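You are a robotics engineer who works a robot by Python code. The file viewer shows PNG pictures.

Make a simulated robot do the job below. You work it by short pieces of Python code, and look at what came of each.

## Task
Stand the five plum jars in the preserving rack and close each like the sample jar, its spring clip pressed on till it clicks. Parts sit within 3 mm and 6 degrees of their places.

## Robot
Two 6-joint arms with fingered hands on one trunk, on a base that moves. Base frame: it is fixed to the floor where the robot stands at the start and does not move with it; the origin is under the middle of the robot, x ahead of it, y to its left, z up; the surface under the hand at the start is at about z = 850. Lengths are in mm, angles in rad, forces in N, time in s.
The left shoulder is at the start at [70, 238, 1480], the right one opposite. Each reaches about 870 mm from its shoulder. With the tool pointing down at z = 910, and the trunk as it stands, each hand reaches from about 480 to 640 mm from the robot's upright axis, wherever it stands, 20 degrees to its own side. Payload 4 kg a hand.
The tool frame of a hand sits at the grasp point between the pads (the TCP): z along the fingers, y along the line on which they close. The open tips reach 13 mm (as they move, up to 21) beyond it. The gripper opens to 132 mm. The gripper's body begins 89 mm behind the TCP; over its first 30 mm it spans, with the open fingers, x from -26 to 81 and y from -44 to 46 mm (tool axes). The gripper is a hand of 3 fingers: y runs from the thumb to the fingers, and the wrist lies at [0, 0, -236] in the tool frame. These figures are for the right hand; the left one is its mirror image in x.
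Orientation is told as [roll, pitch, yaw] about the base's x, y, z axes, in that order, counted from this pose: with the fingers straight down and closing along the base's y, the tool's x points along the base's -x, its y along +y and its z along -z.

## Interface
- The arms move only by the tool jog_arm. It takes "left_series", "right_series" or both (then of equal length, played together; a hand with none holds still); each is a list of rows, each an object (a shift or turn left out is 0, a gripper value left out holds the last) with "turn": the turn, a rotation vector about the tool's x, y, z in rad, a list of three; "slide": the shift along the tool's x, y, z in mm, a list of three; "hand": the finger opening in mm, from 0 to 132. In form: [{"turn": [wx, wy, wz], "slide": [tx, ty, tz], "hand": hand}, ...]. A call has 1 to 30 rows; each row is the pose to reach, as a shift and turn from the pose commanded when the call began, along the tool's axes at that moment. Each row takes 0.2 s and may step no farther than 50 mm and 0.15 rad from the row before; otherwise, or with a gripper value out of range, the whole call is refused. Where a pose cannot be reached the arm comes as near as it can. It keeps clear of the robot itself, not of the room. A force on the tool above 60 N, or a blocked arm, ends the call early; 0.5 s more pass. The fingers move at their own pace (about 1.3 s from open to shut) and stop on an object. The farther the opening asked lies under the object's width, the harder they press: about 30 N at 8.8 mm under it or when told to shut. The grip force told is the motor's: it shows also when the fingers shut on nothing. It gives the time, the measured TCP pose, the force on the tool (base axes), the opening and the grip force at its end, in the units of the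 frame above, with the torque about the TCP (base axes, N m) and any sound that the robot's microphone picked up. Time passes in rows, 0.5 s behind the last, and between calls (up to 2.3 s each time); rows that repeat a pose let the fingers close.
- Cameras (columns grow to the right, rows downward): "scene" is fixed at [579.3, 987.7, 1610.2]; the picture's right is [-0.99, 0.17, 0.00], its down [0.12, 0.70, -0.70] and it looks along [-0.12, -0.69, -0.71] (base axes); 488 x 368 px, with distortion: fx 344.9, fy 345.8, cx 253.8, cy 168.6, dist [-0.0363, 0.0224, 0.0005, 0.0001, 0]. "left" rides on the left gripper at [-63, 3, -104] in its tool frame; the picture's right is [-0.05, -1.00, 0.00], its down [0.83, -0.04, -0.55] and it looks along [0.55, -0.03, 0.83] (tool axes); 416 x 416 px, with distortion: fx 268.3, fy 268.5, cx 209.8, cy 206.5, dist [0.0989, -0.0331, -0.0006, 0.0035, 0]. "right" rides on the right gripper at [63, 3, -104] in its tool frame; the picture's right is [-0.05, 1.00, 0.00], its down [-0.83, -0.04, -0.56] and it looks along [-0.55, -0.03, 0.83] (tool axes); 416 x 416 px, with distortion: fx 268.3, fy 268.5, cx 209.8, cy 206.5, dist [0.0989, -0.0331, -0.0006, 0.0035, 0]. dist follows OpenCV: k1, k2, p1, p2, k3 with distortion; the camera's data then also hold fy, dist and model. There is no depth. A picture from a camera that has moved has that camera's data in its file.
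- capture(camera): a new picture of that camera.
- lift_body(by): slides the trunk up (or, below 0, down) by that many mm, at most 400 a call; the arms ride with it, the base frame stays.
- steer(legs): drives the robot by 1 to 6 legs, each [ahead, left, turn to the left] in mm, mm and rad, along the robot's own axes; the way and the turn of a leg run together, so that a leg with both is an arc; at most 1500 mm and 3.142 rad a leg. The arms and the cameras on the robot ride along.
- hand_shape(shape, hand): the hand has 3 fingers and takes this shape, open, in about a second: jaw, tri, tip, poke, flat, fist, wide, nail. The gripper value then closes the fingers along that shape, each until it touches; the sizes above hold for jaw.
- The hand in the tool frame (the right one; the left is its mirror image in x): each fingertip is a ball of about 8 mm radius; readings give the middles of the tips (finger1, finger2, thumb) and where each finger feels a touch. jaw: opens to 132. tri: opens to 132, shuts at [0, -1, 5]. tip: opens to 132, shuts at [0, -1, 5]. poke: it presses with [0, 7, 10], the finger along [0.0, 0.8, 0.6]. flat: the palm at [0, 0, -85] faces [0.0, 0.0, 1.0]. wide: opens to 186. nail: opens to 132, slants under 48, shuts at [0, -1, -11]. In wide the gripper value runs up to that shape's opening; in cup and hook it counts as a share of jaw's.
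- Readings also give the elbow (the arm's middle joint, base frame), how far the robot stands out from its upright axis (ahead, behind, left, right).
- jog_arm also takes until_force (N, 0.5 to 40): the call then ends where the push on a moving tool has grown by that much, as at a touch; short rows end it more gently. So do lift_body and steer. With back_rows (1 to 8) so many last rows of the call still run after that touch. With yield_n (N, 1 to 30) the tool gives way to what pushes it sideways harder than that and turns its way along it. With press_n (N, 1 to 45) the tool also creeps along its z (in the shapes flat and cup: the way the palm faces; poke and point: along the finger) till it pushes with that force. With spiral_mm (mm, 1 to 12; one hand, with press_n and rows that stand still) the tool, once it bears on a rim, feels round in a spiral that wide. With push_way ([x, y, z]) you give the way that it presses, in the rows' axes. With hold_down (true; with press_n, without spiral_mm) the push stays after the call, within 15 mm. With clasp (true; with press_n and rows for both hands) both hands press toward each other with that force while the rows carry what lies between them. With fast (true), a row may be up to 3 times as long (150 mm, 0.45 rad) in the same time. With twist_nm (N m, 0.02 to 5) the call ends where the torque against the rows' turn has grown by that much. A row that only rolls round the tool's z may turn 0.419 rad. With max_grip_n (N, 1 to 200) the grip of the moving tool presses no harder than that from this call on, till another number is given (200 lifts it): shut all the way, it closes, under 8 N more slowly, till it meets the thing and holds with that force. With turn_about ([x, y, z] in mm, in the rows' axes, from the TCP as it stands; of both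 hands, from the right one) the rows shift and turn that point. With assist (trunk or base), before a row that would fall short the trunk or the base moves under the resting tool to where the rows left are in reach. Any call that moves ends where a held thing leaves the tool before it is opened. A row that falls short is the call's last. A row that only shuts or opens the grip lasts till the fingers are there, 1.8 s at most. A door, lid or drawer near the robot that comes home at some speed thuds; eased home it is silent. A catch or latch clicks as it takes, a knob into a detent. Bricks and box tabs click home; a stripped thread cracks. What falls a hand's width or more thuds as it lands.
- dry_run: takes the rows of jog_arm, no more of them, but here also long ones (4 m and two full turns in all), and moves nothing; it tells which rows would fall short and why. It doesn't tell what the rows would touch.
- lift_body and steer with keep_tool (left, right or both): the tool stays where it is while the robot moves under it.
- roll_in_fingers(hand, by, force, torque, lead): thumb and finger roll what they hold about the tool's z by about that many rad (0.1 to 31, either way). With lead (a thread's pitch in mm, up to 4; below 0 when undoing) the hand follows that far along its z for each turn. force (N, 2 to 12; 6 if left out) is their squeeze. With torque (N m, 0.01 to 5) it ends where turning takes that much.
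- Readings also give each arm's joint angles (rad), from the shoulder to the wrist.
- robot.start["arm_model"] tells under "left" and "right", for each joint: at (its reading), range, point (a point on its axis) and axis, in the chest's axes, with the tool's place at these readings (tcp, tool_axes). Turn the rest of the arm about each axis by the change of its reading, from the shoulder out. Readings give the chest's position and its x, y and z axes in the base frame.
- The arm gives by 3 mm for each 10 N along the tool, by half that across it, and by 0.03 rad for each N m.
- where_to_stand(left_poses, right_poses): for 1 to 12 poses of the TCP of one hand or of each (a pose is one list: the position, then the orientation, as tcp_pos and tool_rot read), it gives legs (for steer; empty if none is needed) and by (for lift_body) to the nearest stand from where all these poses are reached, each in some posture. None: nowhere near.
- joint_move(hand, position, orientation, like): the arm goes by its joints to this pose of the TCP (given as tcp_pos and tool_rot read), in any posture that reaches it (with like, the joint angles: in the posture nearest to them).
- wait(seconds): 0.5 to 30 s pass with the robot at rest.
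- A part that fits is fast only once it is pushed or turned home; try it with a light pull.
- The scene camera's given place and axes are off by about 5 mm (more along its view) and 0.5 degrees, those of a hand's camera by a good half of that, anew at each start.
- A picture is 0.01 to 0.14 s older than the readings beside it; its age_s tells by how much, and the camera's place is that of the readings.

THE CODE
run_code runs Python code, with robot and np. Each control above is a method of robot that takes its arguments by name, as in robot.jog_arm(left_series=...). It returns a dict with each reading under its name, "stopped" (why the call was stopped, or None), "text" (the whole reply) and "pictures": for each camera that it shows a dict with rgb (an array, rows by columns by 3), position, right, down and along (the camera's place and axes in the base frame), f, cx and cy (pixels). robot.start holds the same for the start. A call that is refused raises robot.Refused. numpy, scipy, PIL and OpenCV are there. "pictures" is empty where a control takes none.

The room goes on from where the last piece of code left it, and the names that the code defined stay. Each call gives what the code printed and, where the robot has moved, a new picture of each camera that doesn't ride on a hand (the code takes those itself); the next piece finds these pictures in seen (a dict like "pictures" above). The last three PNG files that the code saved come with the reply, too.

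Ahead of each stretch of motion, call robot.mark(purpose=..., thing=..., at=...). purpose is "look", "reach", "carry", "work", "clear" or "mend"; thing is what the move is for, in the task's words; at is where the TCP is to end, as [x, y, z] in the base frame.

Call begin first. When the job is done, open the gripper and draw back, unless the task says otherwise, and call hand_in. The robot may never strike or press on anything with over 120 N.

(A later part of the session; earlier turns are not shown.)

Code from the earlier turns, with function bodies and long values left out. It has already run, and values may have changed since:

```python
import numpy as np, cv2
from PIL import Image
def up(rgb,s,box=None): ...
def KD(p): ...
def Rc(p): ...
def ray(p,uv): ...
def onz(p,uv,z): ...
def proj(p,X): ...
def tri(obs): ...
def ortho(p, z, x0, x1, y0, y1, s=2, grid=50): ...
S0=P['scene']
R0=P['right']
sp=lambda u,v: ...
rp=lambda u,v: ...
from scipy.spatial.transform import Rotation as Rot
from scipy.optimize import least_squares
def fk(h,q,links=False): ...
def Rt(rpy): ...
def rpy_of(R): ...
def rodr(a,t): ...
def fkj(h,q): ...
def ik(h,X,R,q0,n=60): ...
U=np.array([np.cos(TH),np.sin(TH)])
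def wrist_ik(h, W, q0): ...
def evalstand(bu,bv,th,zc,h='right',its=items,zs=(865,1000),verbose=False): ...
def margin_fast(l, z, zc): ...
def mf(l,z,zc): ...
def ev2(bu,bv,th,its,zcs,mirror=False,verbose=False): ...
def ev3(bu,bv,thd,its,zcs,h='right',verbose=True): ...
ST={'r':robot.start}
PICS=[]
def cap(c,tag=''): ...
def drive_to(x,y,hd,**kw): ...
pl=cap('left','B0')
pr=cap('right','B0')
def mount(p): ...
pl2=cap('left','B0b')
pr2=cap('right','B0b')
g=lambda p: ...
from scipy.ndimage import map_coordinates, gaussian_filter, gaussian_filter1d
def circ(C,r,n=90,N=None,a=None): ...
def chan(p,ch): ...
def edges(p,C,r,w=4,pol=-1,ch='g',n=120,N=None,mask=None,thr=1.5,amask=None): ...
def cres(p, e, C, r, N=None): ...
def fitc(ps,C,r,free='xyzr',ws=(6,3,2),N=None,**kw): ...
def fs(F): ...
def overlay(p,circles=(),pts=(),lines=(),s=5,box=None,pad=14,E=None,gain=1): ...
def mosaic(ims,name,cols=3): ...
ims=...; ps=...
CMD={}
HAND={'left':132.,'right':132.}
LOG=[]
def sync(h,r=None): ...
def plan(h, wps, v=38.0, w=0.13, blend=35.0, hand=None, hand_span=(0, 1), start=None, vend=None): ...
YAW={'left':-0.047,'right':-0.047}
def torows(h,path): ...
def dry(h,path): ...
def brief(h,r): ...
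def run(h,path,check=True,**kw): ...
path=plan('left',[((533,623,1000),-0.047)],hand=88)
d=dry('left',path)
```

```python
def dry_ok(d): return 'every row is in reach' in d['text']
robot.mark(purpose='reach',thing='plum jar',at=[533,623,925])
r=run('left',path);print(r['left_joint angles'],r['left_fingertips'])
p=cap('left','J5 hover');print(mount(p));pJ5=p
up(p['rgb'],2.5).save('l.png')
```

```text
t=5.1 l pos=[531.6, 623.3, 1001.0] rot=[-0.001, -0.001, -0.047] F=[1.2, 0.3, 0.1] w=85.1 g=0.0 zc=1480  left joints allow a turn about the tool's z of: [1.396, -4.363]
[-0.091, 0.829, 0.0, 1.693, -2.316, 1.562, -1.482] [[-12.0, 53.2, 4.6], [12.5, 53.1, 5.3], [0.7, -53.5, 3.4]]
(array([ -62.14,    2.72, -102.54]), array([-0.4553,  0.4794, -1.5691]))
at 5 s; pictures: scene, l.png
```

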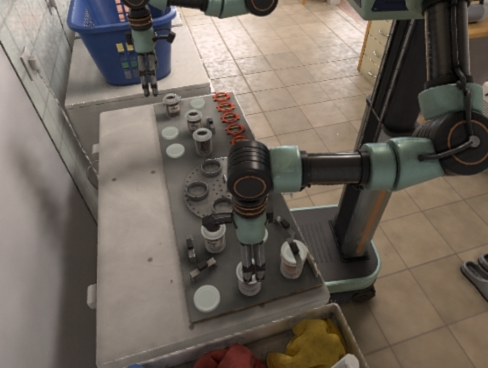

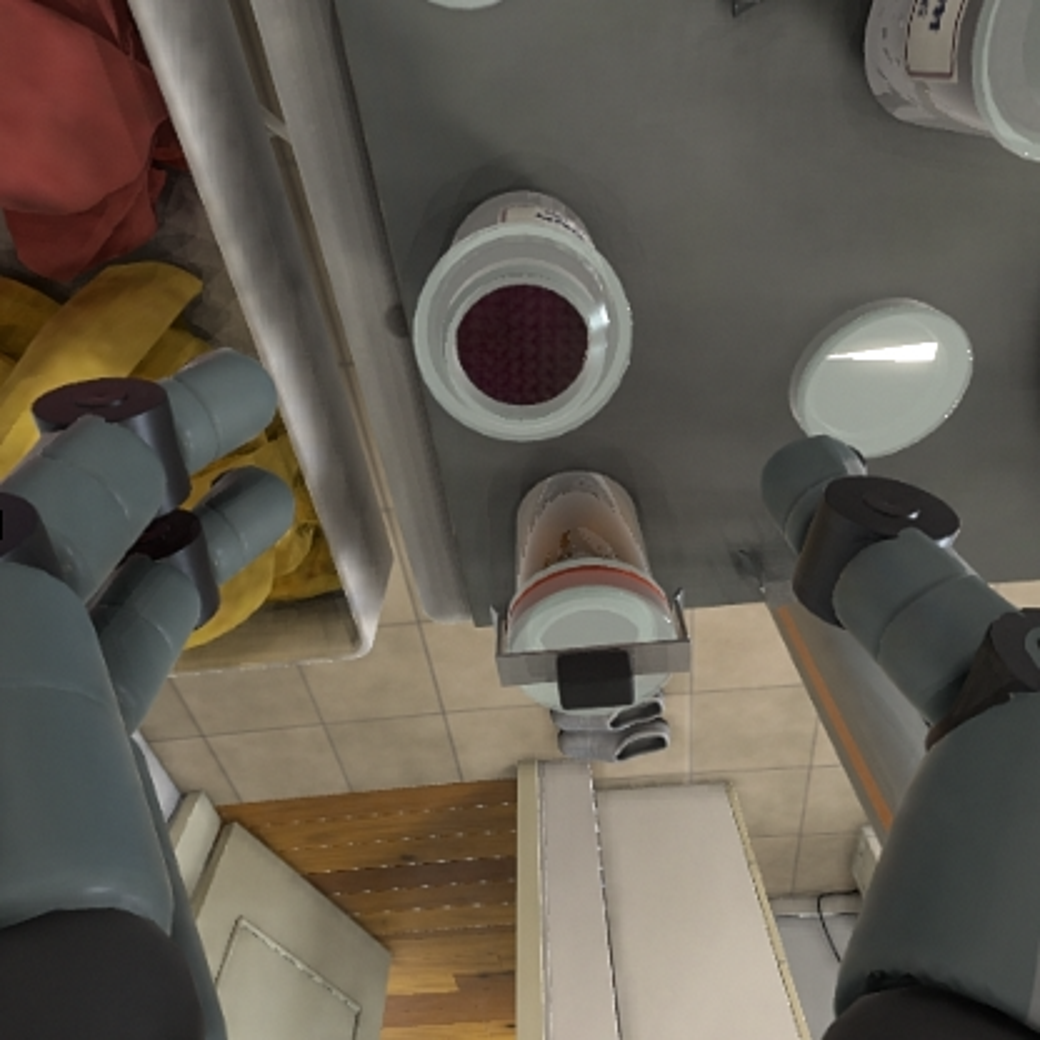

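```python
up(pJ5['rgb'],10,(185,180,290,295)).save('b.png')
ims=[]
F=fitc([pJ5,pl2],(533,623,930),29,ws=(8,4,2));print('J5',fs(F));ims+=[overlay(p,[(F['C'],F['r'])],E=e,s=None) for p,e in zip([pJ5,pl2],F['E'])]
for p in [pJ5,pl2]:
    F=fitc([p],(533,623,930),29,free='xyz',ws=(8,4,2));print(fs(F))
F=fitc([pJ5,pl2],(493,492,868),29,ws=(8,4,2));print('LD',fs(F));ims+=[overlay(p,[(F['C'],F['r'])],E=e,s=None) for p,e in zip([pJ5,pl2],F['E'])]
mosaic(ims,'a.png',2)
up(pJ5['rgb'],10,(155,65,265,185)).save('c.png')
```

```text
J5 C=[532.3 623.6 929.5] r=28.93 n=193 inl=184 med=0.18
C=[532.  623.6 928.9] r=29.00 n=117 inl=109 med=0.18
C=[532.7 622.9 931.7] r=29.00 n=75 inl=73 med=0.06
LD C=[493.6 493.2 868.9] r=29.33 n=225 inl=204 med=0.25
at 5 s; pictures: b.png, a.png, c.png
```

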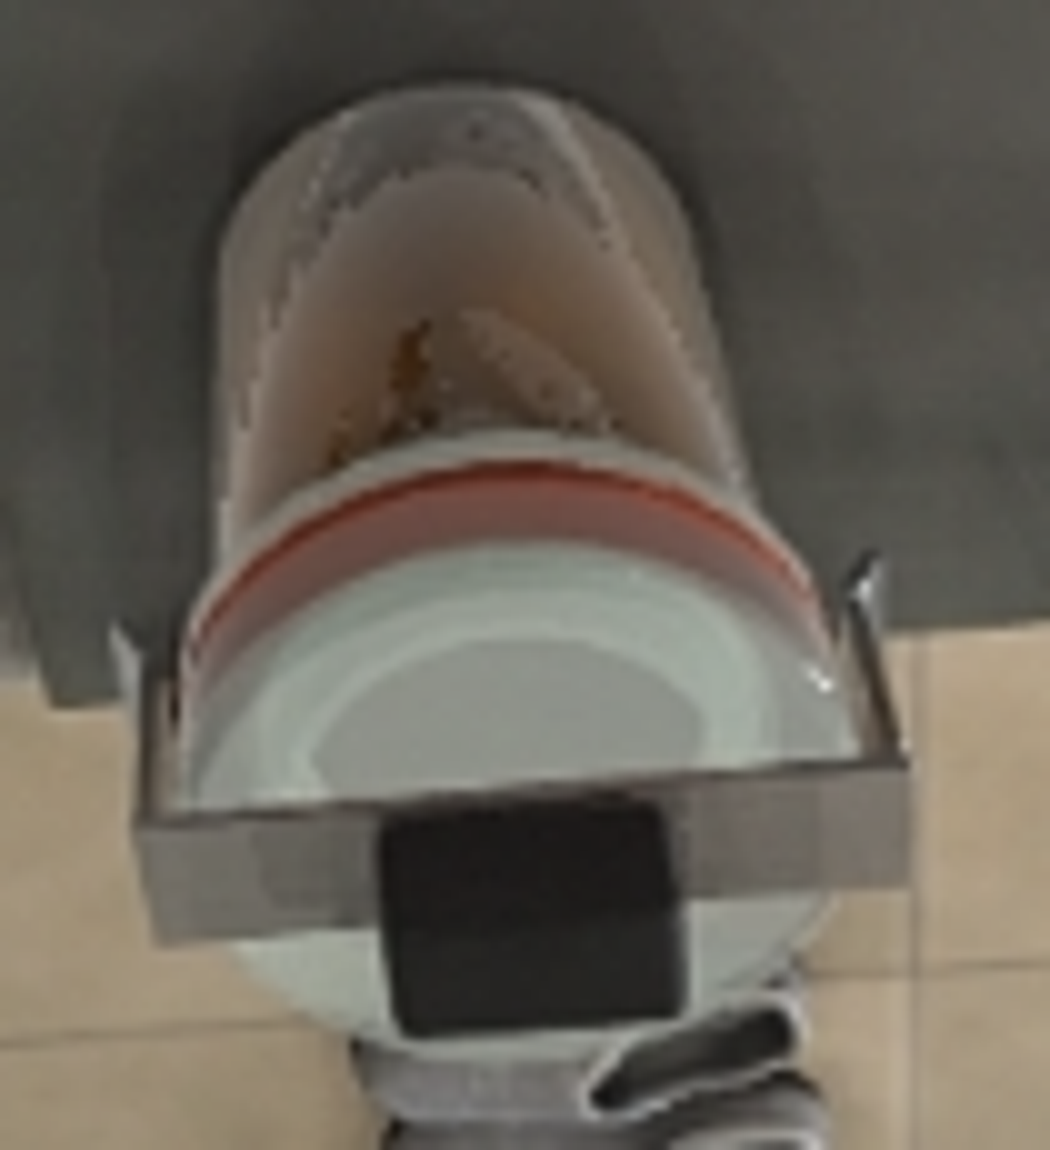

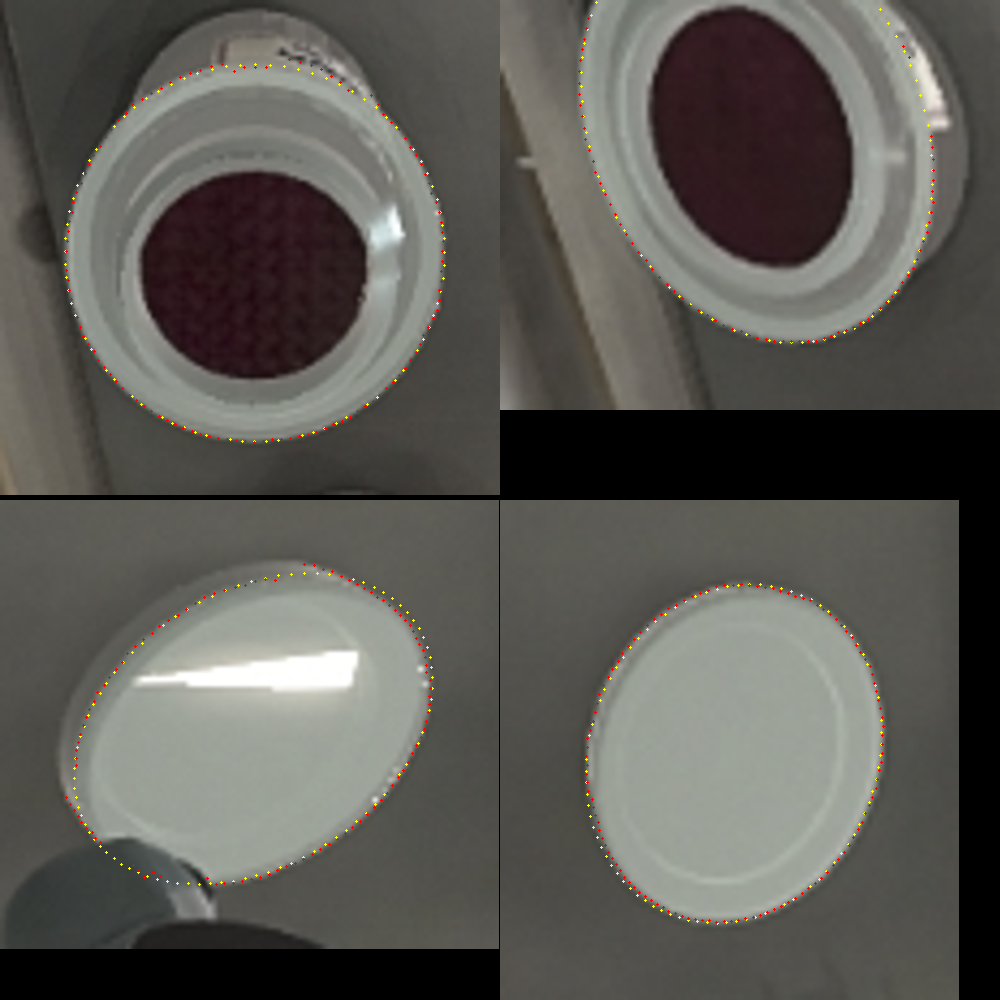

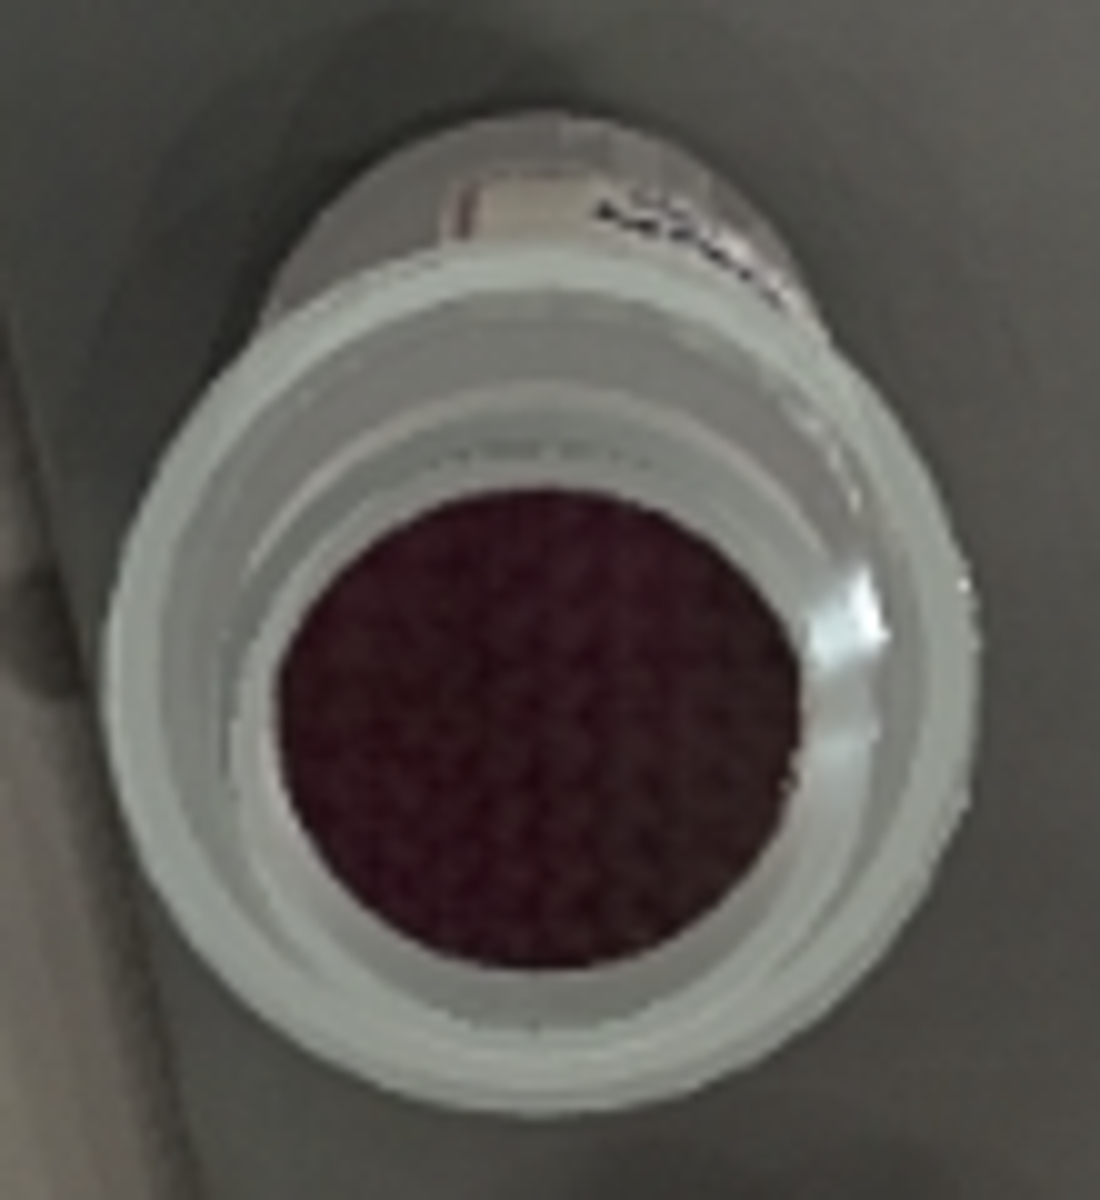

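```python
def mean_mount(h):
    ps=[p for p in PICS if p['cam']==h and p['tag']!='B0']
    t=np.mean([Rt(p['rot']).T@(p['position']-p['tcp']) for p in ps],0)
    R=Rot.from_matrix([Rt(p['rot']).T@Rc(p) for p in ps]).mean().as_matrix()
    return t,R
def tcp_cam(p):
    t,R=mean_mount(p['cam']);Rtool=Rc(p)@R.T
    return p['position']-Rtool@t,Rtool
print(tcp_cam(pJ5)[0],rpy_of(tcp_cam(pJ5)[1]))
# sample
ap=lambda u,v:((u+.5)/10-.5+120,(v+.5)/10-.5+90)
bp=lambda u,v:((u+.5)/10-.5+185,(v+.5)/10-.5+180)
for n,a,b in [('clip top near +y',(115,545),(133,826)),('near -y',(700,483),(908,763)),('far -y',(707,603),(912,887)),('far +y',(130,668),(155,945)),('block far +y',(302,688),(402,1038)),('block far -y',(505,668),(683,1015)),('leg tip -y',(728,398),(878,552))]:
    print(n,tri([(pl,ap(*a)),(pJ5,bp(*b))]))
print('tab',onz(pl,[ap(683,645),ap(712,685),ap(668,748),ap(630,735)],932))
F=fitc([pl2],(478,345,882),27,free='xyr',ws=(8,4,2),pol=-1);print('H4',fs(F))
im=overlay(pl2,[(F['C'],F['r'])],s=9,box=(300,0,416,130));Image.fromarray(im).save('a.png')
Image.fromarray(overlay(S0,[(F['C'],F['r'])],s=11,box=(180,150,275,228))).save('b.png')
```

```text
[ 531.10355083  622.82115377 1000.45941052] [-0.00173136  0.00159907 -0.04658746]
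clip top near +y (array([432.63101398, 631.53863985, 945.19372046]), [array([-0.7,  0.3]), array([ 0.9, -0.5])])
near -y (array([439.20970196, 568.52252126, 943.77081281]), [array([-0.9,  0.7]), array([ 1.3, -0.8])])
far -y (array([427.06860951, 567.60358949, 946.10763078]), [array([-0.4,  0.3]), array([ 0.6, -0.4])])
far +y (array([419.74971011, 630.76349578, 946.88273241]), [array([ 0.1, -0.1]), array([-0.2,  0.1])])
block far +y (array([422.3251413 , 610.12030692, 958.27486245]), [array([-0.4,  0.2]), array([ 0.5, -0.3])])
block far -y (array([424.80946999, 588.15240344, 958.03785847]), [array([-0.1,  0.1]), array([ 0.2, -0.1])])
leg tip -y (array([440.46675363, 566.46247592, 919.1560854 ]), [array([-0.6,  0.5]), array([ 0.9, -0.6])])
tab [[416.59314741 571.11093399 932.        ]
 [411.64856297 567.92261446 932.        ]
 [403.61408313 573.44991951 932.        ]
 [405.26337597 577.87947526 932.        ]]
H4 C=[481.7 354.1 882. ] r=27.77 n=78 inl=59 med=0.36
at 5 s; pictures: a.png, b.png
```

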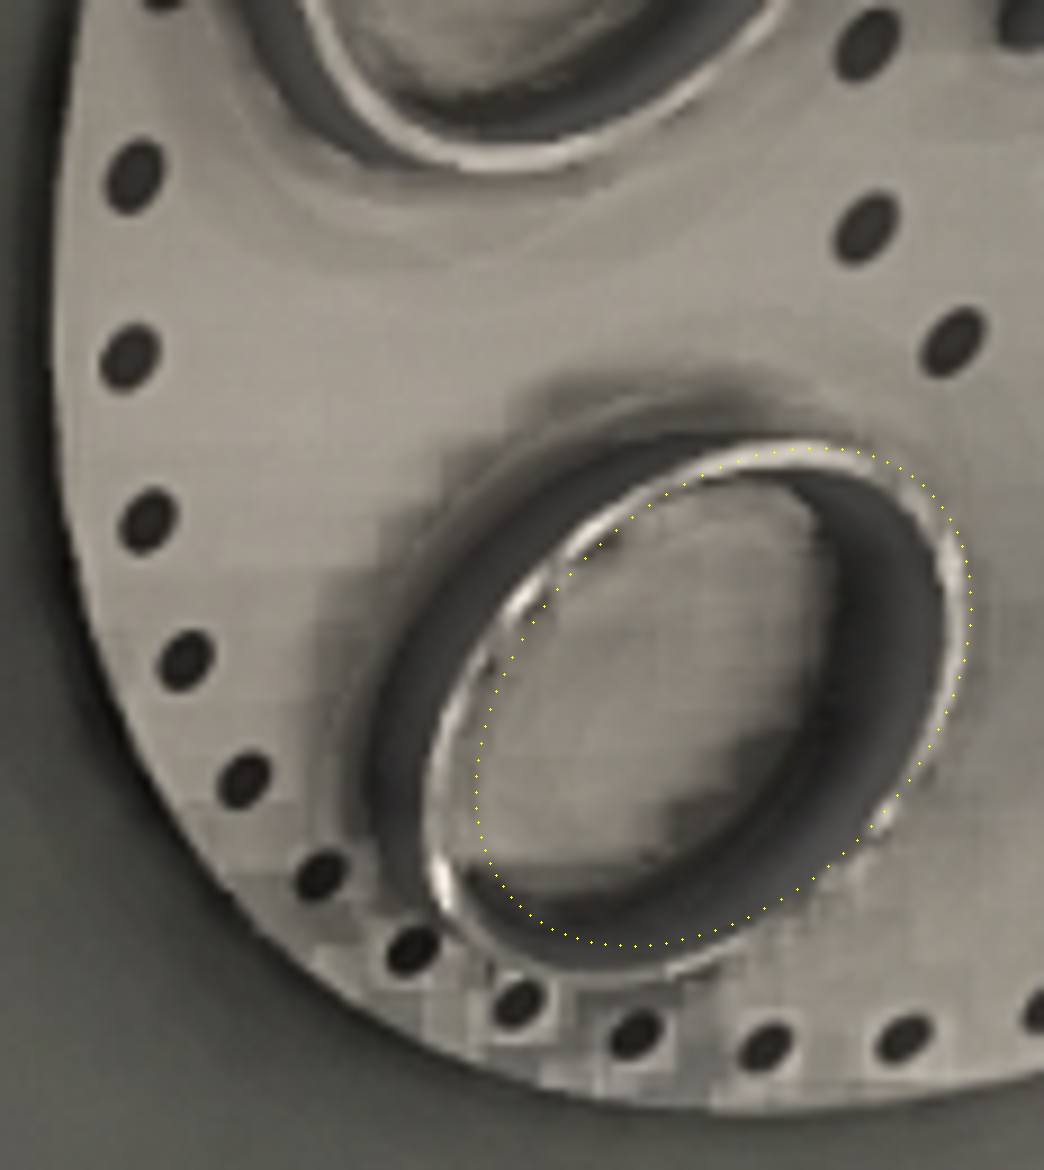

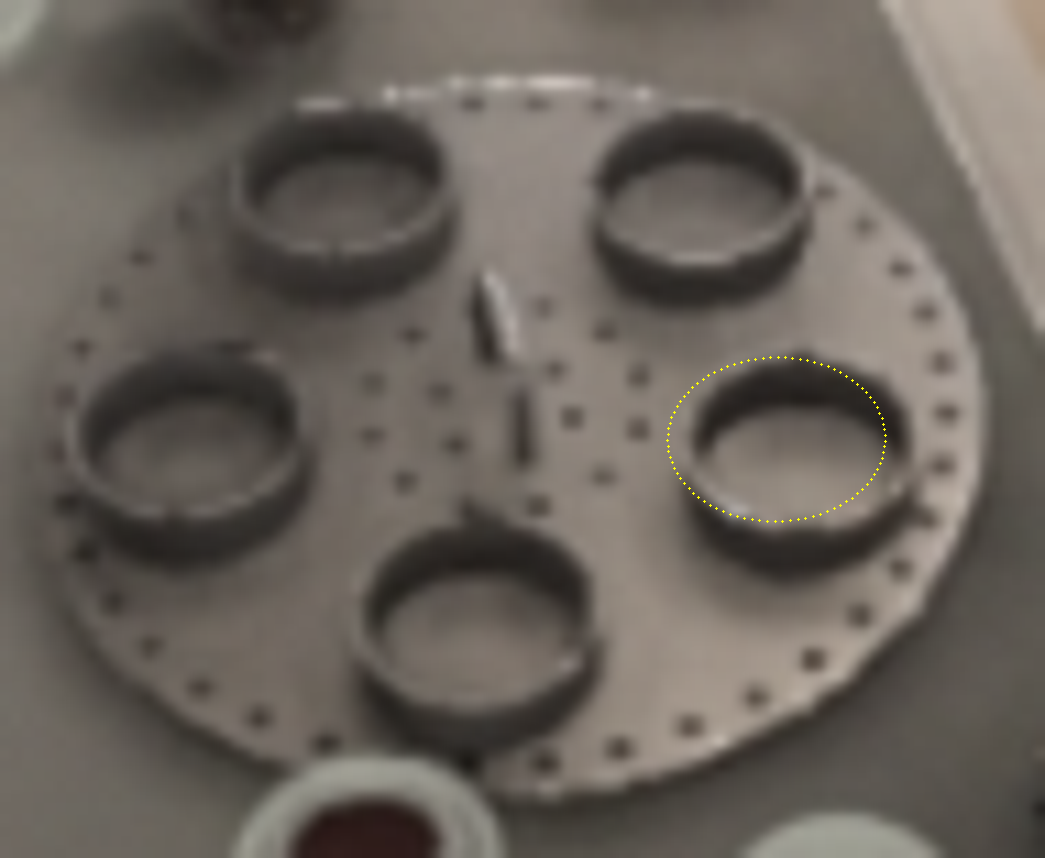

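```python
def resync(p,wt=.6):
    h=p['cam'];X,R=tcp_cam(p);pos=wt*X+(1-wt)*p['tcp'];CMD[h]=(pos,CMD[h][1]);return pos
def hold(h,n,hand=None):
    e=rpy_of(CMD[h][1]);e[2]+=2*np.pi*np.round((YAW[h]-e[2])/(2*np.pi));return [(CMD[h][0].copy(),e,hand)]*n
def addgrip(path,hand,n=1): return path+[(path[-1][0],path[-1][1],hand)]*n
resync(pJ5)
path=plan('left',[((532.3,622.5,913),-0.047)],v=28,hand=74)
r=run('left',addgrip(path,30),max_grip_n=20);print(r['text'])
p=cap('left','J5 grip');pg=p
up(p['rgb'],2.5).save('l.png')
```

```text
t=7.6 l pos=[532.9, 622.2, 913.3] rot=[-0.001, 0.001, -0.047] F=[-0.6, -0.2, -0.3] w=44.7 g=19.8 zc=1480  left_touch: [[-8.5, 24.8, 4.4], [10.0, 25.1, 5.4], [0.2, -24.1, 4.2]] ; left joints allow a turn about the tool's z of: [1.222, -4.538]
t: 7.6
left_tcp_pos: [532.9, 622.2, 913.3]
left_tool_rot: [-0.001, 0.001, -0.047]
left_ft_force: [-0.6, -0.2, -0.3]
left_wrist_torque: [0.03, -0.01, 0.0]
left_gripper_width: 44.7
left_grip_force: 19.8
left_shape: jaw
left_fingertips: [[-12.2, 30.0, 4.7], [12.0, 31.2, 5.3], [-0.6, -30.8, 3.6]]
left_touch: [[-8.5, 24.8, 4.4], [10.0, 25.1, 5.4], [0.2, -24.1, 4.2]]
left_joint angles: [-0.035, 0.628, 0.0, 1.442, -2.506, 1.431, -1.648]
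left_elbow: [221.7, 591.7, 1220.7]
right_tcp_pos: [723.4, 71.5, 1093.8]
right_tool_rot: [-0.002, 0.001, -0.047]
right_ft_force: [-0.6, 0.9, -0.5]
right_wrist_torque: [0.0, 0.0, -0.02]
right_gripper_width: 131.9
right_grip_force: 0.0
right_shape: jaw
right_fingertips: [[12.1, 74.3, 5.1], [-12.4, 74.5, 5.3], [-0.5, -74.5, 4.2]]
right_joint angles: [0.787, -0.323, 0.0, 1.002, -0.232, -1.808, -1.395]
right_elbow: [411.5, 24.1, 1284.0]
left joints allow a turn about the tool's z of: [1.222, -4.538]
trunk travel left (down, up): [-926.0, 14.0]
robot x, y, heading: [110.6, 169.9, -0.047]
stands out: [660.0, 257.0, 534.0, 305.0]
chest position: [114.8, 175.8, 1479.7]
chest axes: [[0.9989, -0.0471, -0.0027], [0.0471, 0.9989, -0.0014], [0.0028, 0.0013, 1.0]]
at 8 s; pictures: scene, l.png
```

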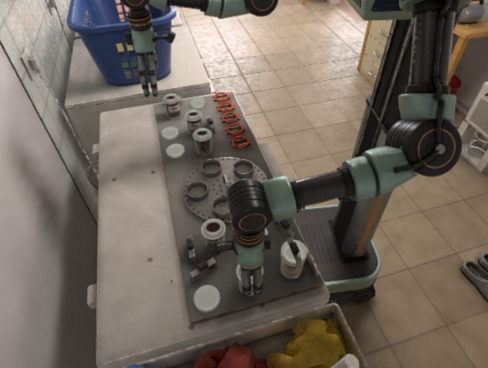

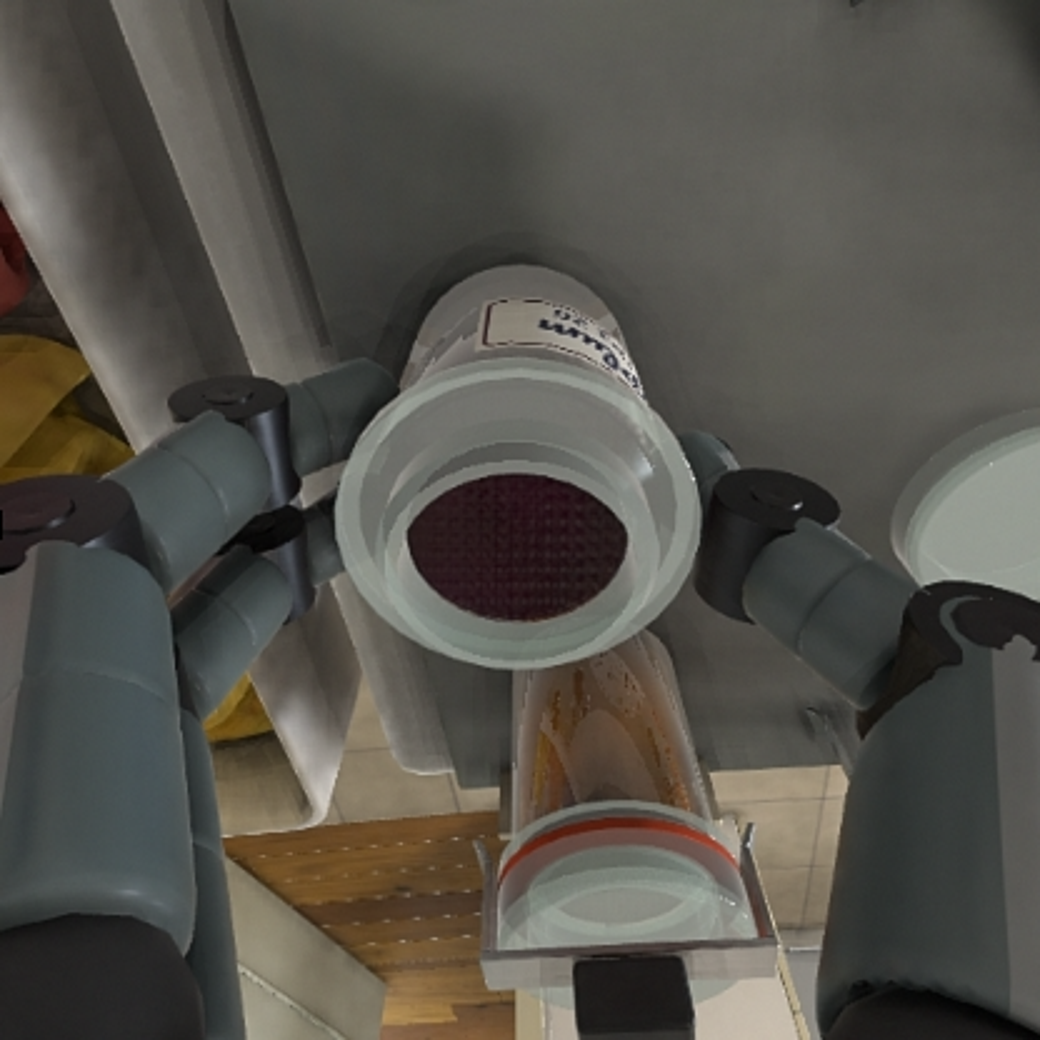

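```python
def intool(p,X):
    T,R=tcp_cam(p);return R.T@(np.array(X)-T)
F=fitc([pg],(532.3,623.6,929.5),29,free='xyz',ws=(10,5,2),pol=0);print(fs(F),intool(pg,F['C']))
ims=[overlay(pg,[(F['C'],F['r'])],E=F['E'][0],s=None)]
up(pg['rgb'],8,(180,300,325,416)).save('b.png')
robot.mark(purpose='carry',thing='plum jar',at=[481,355,916])
path=plan('left',[((532.3,622.5,958),None),((482,430,958),None)],blend=30)
r=run('left',path)
p=cap('left','near H4');pH4=p
up(p['rgb'],2.5).save('l.png');mosaic(ims,'a.png')
```

```text
C=[531.1 624.6 929.1] r=29.00 n=116 inl=104 med=0.18 [  1.22743357   1.45135424 -15.49753611]
DRY: left hand would fall short: row 7, 8 (row 7: joint 4 at its end (1 is at the shoulder); short by 16.0 mm and 0.0 rad; another posture of the arm reaches the last pose; with assist the robot looks for a place from which the rows are in reach)
left fingertips at the last pose, as now bent (base frame): [[495.0, 459.0, 954.0], [471.0, 461.0, 954.0], [481.0, 400.0, 955.0]]
Traceback (most recent call last):
  File "code20", line 9, in <module>
    r=run('left',path)
  File "code15", line 55, in run
    if not dry_ok(d): print('DRY:',d['text']); raise RuntimeError('dry run falls short')
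                                               ^^^^^^^^^^^^^^^^^^^^^^^^^^^^^^^^^^^^^^^^^
RuntimeError: dry run falls short
at 8 s; pictures: scene, b.png
```

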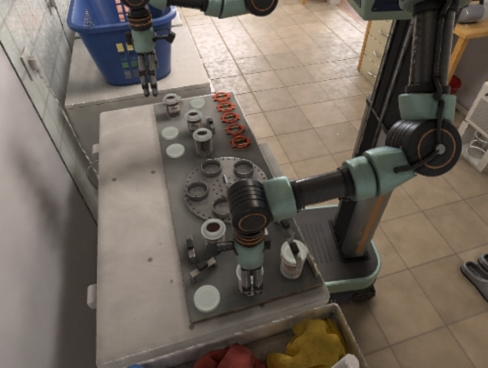

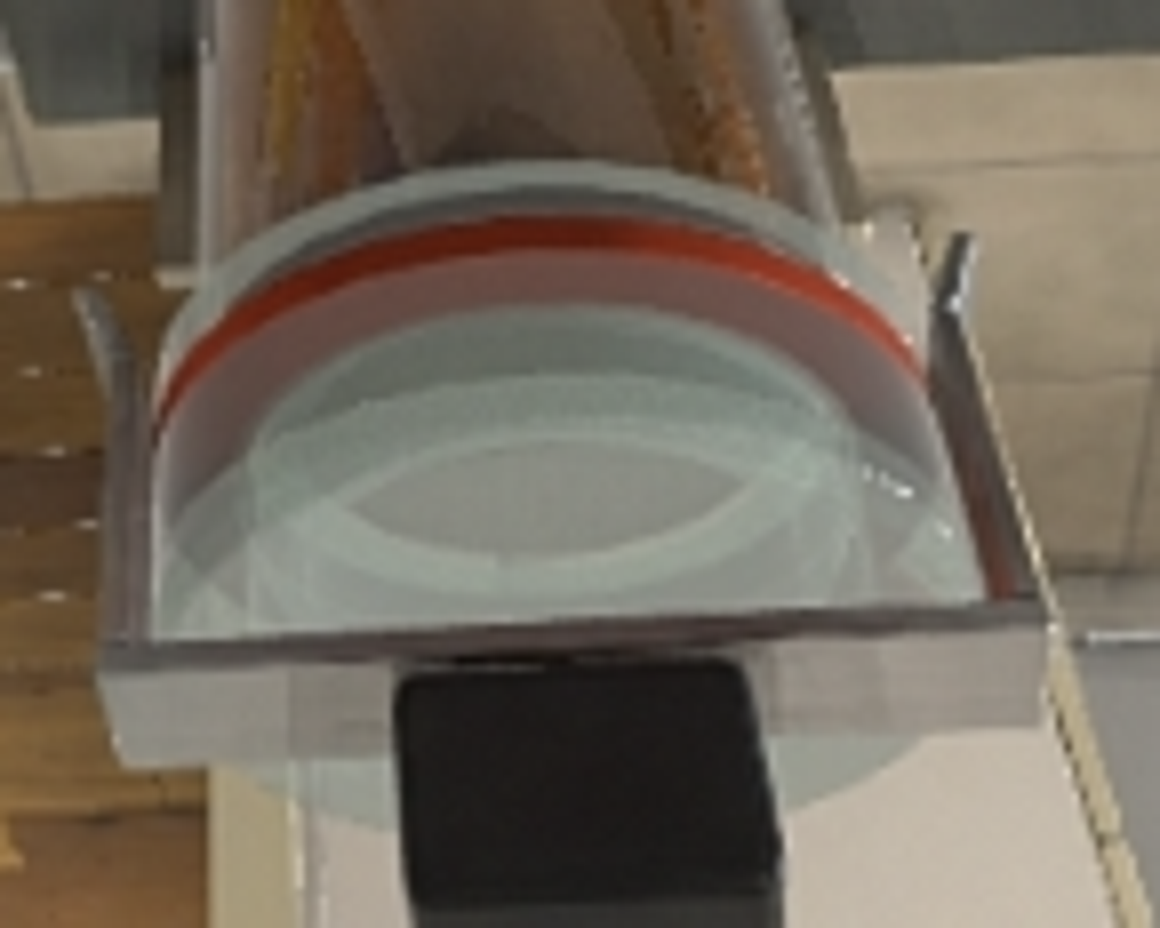

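```python
def chk(h,base,poses,q0,zc=1480):
    bx,by,hd=base;Rz=Rot.from_euler('z',hd).as_matrix();q=np.array(q0,float)
    for nm,pos,yaw in poses:
        l=Rz.T@(np.array(pos,float)-[bx+3.6,by+4,zc]);q_,e,ps=ik(h,l,Rz.T@Rt([0,0,yaw] if np.isscalar(yaw) else yaw),q,n=120)
        if e<1:q=q_
        print('  ',nm,l.round(),'ok ' if e<1 else 'BAD %.0f'%e,q_.round(2))
q0=ST['r']['left_joint angles']
poses=[('nearH4',(482,430,958),-.047),('H4hi',(481,355,958),-.047),('H4',(481,355,916),-.047),('H4up',(481,355,975),-.047),('J4hi',(602,498,985),-.047),('J4',(602,498,913),-.047),('H5',(570,397,958),-.047),('H5',(570,397,916),-.047)]
for b in [(130,30,-.047),(130,10,-.047),(128,50,-.047)]:
    print(b,np.array(b[:2])@U);chk('left',b,poses,q0)
```

```text
(130, 30, -0.047) 132.76601605811166
   nearH4 [ 329.  412. -522.] ok  [-0.33  0.75  0.    1.86 -2.43  1.47 -1.37]
   H4hi [ 332.  337. -522.] ok  [-0.28  0.46  0.    1.96 -2.7   1.65 -1.4 ]
   H4 [ 332.  337. -564.] ok  [-0.27  0.39  0.    1.83 -2.77  1.55 -1.47]
   H4up [ 332.  337. -505.] ok  [-0.27  0.49  0.    2.01 -2.66  1.69 -1.37]
   J4hi [ 446.  485. -495.] ok  [ 0.15  0.67  0.    1.41 -2.48  1.59 -1.67]
   J4 [ 446.  485. -567.] ok  [ 0.19  0.56  0.    1.18 -2.58  1.43 -1.78]
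   H5 [ 419.  383. -522.] ok  [ 0.02  0.46  0.    1.64 -2.67  1.65 -1.54]
   H5 [ 419.  383. -564.] ok  [ 0.03  0.41  0.    1.51 -2.73  1.54 -1.59]
(130, 10, -0.047) 130.2130008403887
   nearH4 [ 328.  432. -522.] ok  [-0.34  0.82  0.    1.83 -2.37  1.41 -1.38]
   H4hi [ 331.  357. -522.] ok  [-0.29  0.54  0.    1.94 -2.62  1.61 -1.38]
   H4 [ 331.  357. -564.] ok  [-0.27  0.46  0.    1.81 -2.7   1.52 -1.46]
   H4up [ 331.  357. -505.] ok  [-0.29  0.58  0.    1.99 -2.58  1.64 -1.34]
   J4hi [ 445.  505. -495.] ok  [ 0.16  0.7   0.    1.36 -2.45  1.57 -1.71]
   J4 [ 445.  505. -567.] ok  [ 0.21  0.59  0.    1.12 -2.56  1.4  -1.82]
   H5 [ 418.  403. -522.] ok  [ 0.02  0.52  0.    1.61 -2.62  1.63 -1.55]
   H5 [ 418.  403. -564.] ok  [ 0.03  0.46  0.    1.48 -2.68  1.52 -1.61]
(128, 50, -0.047) 133.33539291842655
   nearH4 [ 332.  392. -522.] ok  [-0.3   0.67  0.    1.89 -2.5   1.52 -1.37]
   H4hi [ 335.  317. -522.] ok  [-0.26  0.37  0.    1.97 -2.78  1.69 -1.43]
   H4 [ 335.  317. -564.] ok  [-0.25  0.31  0.    1.84 -2.84  1.58 -1.49]
   H4up [ 335.  317. -505.] ok  [-0.25  0.4   0.    2.02 -2.75  1.73 -1.4 ]
   J4hi [ 449.  466. -495.] ok  [ 0.15  0.63  0.    1.45 -2.52  1.62 -1.64]
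   J4 [ 449.  466. -567.] ok  [ 0.18  0.53  0.    1.22 -2.62  1.45 -1.75]
   H5 [ 422.  363. -522.] ok  [ 0.03  0.4   0.    1.66 -2.73  1.68 -1.54]
   H5 [ 422.  363. -564.] ok  [ 0.03  0.36  0.    1.53 -2.78  1.57 -1.59]
at 8 s; pictures: none, as the robot has not moved
```

```python
def settle():
    r=robot.wait(seconds=0.5);ST['r']=r;return r
chk('left',(112,20,-.047),[('near',(505,430,958),-.047)]+poses[1:],q0)
path=plan('left',[((532.3,622.5,958),None),((503,580,958),None)],blend=25)
r=run('left',path)
r=drive_to(112,20,-0.047);r=settle();sync('left');sync('right');brief('left',r);print(r['robot x, y, heading'])
p=cap('left','near H4');pH4=p;pr3=cap('right','B2')
up(p['rgb'],2.5).save('l.png');up(pr3['rgb'],2.5).save('r.png')
```

```text
near [ 370.  424. -522.] ok  [-0.17  0.68  0.    1.73 -2.47  1.53 -1.47]
   H4hi [ 349.  348. -522.] ok  [-0.22  0.47  0.    1.9  -2.68  1.65 -1.42]
   H4 [ 349.  348. -564.] ok  [-0.21  0.4   0.    1.78 -2.75  1.55 -1.49]
   H4up [ 349.  348. -505.] ok  [-0.22  0.5   0.    1.95 -2.65  1.69 -1.39]
   J4hi [ 464.  496. -495.] ok  [ 0.23  0.65  0.    1.31 -2.51  1.59 -1.73]
   J4 [ 464.  496. -567.] ok  [ 0.28  0.55  0.    1.06 -2.61  1.41 -1.83]
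   H5 [ 436.  394. -522.] ok  [ 0.08  0.46  0.    1.56 -2.68  1.64 -1.58]
   H5 [ 436.  394. -564.] ok  [ 0.09  0.41  0.    1.43 -2.73  1.53 -1.63]
t=8.8 l pos=[502.1, 579.3, 959.6] rot=[0.0, 0.0, -0.047] F=[0.0, -0.1, -1.9] w=44.4 g=19.6 zc=1480  left_touch: [[-8.7, 25.3, 4.8], [9.6, 26.2, 4.9], [0.5, -23.9, 3.8]] ; left joints allow a turn about the tool's z of: [1.396, -4.363]
leg [   8.45  -149.668    0.   ]
t=10.9 l pos=[503.7, 430.8, 958.7] rot=[-0.002, 0.004, -0.045] F=[0.8, -0.2, -0.9] w=44.4 g=20.3 zc=1481  left_mean force: [0.15, -0.12, -1.93] ; left_touch: [[-8.8, 25.3, 5.4], [10.5, 26.3, 5.0], [0.8, -24.2, 4.2]]
[114.3, 23.8, -0.045]
at 11 s; pictures: scene, l.png, r.png
```

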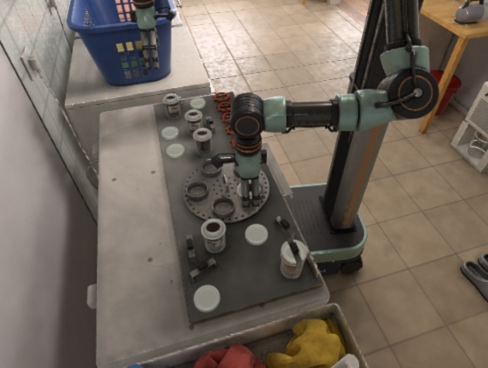

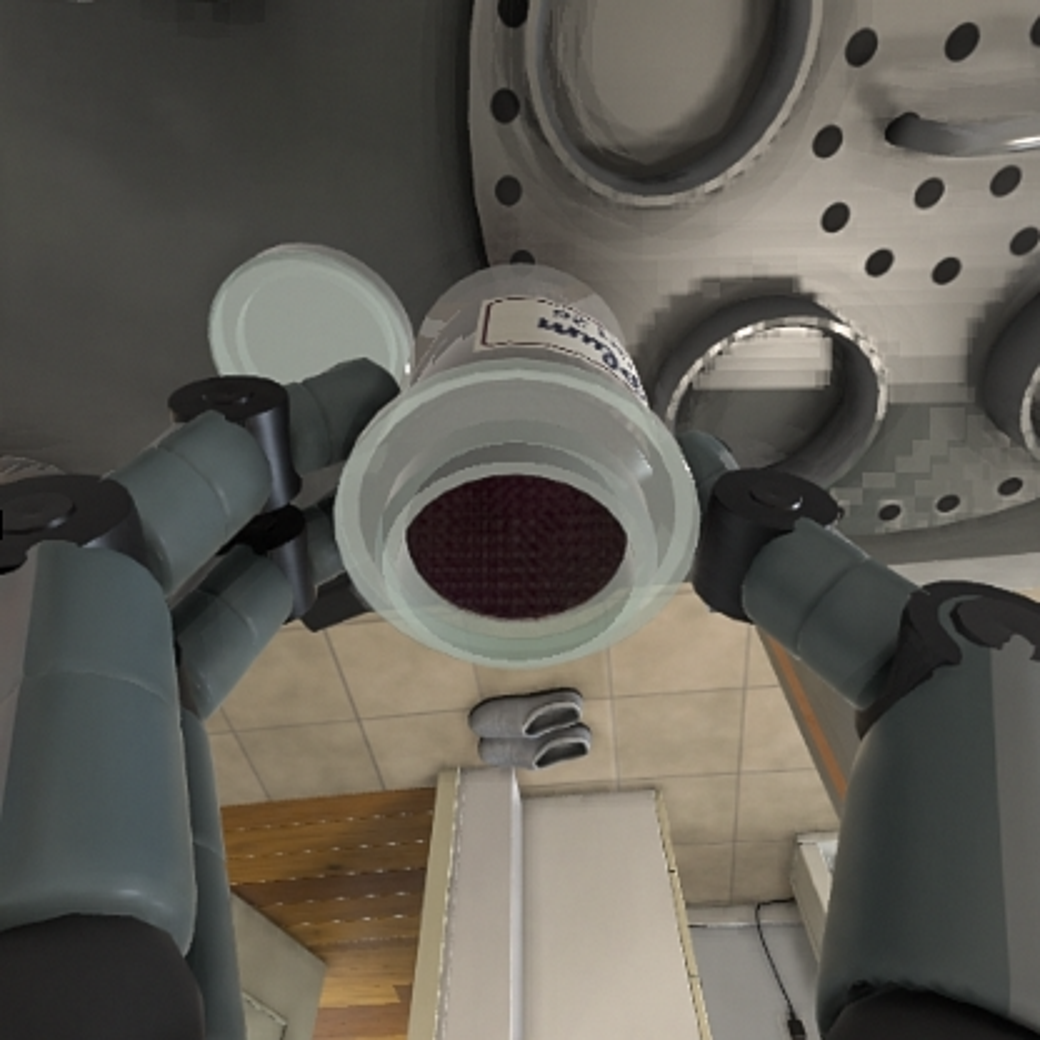

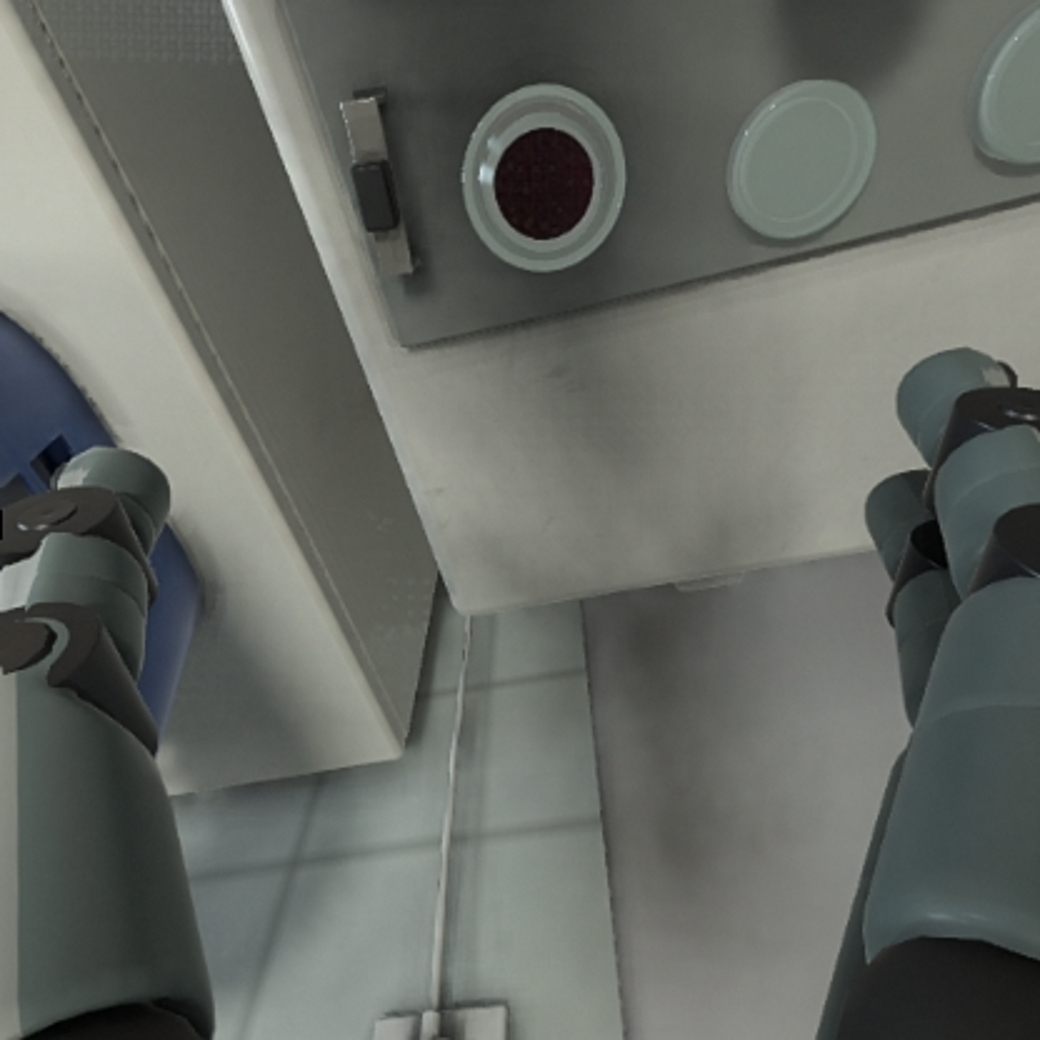

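```python
from scipy import ndimage as ndi
def holes(p,z=862,ctr=(549,318),Rmax=126):
    im=chan(p,'g');bg=ndi.grey_closing(im,size=(23,23));d=(bg-im)/np.maximum(bg,1)
    lab,n=ndi.label(d>.36);out=[]
    for i,sl in enumerate(ndi.find_objects(lab)):
        m=lab==i+1;A=m.sum()
        if A<8 or A>400 or sl[0].start<1 or sl[1].start<1 or sl[0].stop>im.shape[0]-1 or sl[1].stop>im.shape[1]-1: continue
        yy,xx=np.nonzero(m);X=onz(p,np.c_[xx,yy],z)
        ev=np.sqrt(np.linalg.eigvalsh(np.cov(X[:,:2].T)))*2
        if not(2.0<ev[0] and ev[1]<4.3 and ev[1]/ev[0]<1.35) or np.linalg.norm(X.mean(0)[:2]-ctr)>Rmax: continue
        m2=ndi.binary_dilation(m);wt=np.clip(d-.15,0,.4)*m2;cy,cx=ndi.center_of_mass(wt)
        out.append((cx,cy,ev.mean()))
    return np.array(out)
ha,hb=holes(pl2),holes(pH4)
Xa,Xb=onz(pl2,ha[:,:2],862),onz(pH4,hb[:,:2],862)
for i,x in enumerate(Xb):
    j=np.linalg.norm(Xa-x,axis=1).argmin()
    if np.linalg.norm(Xa[j]-x)<6: X,e=tri([(pl2,ha[j,:2]),(pH4,hb[i,:2])]);print(X.round(1),e)
for X in (Xa,Xb):
    d=X[:,:2]-[549,318];print(np.c_[X[:,:2],np.hypot(*d.T),np.degrees(np.arctan2(d[:,1],d[:,0]))].round(1))
up(pH4['rgb'],5,(200,0,416,230)).save('a.png')
```

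```text
[547.3 359.6 875.3] [array([-0.1, -0.2]), array([0.2, 0.4])]
[537.2 435.6 871. ] [array([0., 0.]), array([-0., -0.])]
[530.5 352.1 873.6] [array([-0.3, -0.3]), array([0.5, 0.5])]
[519.  337.  872.3] [array([-0.5, -0.2]), array([0.7, 0.4])]
[437.5 307.5 869.2] [array([-0.7, -0.1]), array([0.9, 0.3])]
[[ 547.4  352.3   34.3   92.7]
 [ 537.2  432.8  115.4   95.8]
 [ 529.9  345.3   33.3  124.9]
 [ 518.2  330.3   33.1  158.2]
 [ 519.4  429.   114.9  104.9]
 [ 502.   422.4  114.5  114.2]
 [ 486.1  413.6  114.4  123.4]
 [ 471.5  402.1  114.4  132.7]
 [ 441.6  356.2  114.   160.4]
 [ 435.3  301.8  114.8 -171.9]
 [ 434.5  320.3  114.5  178.8]]
[[ 565.3  329.4   19.9   34.8]
 [ 564.8  352.2   37.7   65.1]
 [ 546.1  354.6   36.7   94.5]
 [ 536.2  307.1   16.8 -139.7]
 [ 535.9  435.8  118.5   96.4]
 [ 533.8  325.3   16.8  154.4]
 [ 528.5  347.6   36.   124.7]
 [ 516.8  332.4   35.3  155.9]
 [ 514.2  313.6   35.1 -172.8]
 [ 443.8  268.   116.4 -154.6]
 [ 437.1  285.4  116.6 -163.8]
 [ 433.1  303.7  116.8 -173. ]]
at 11 s; pictures: a.png
```

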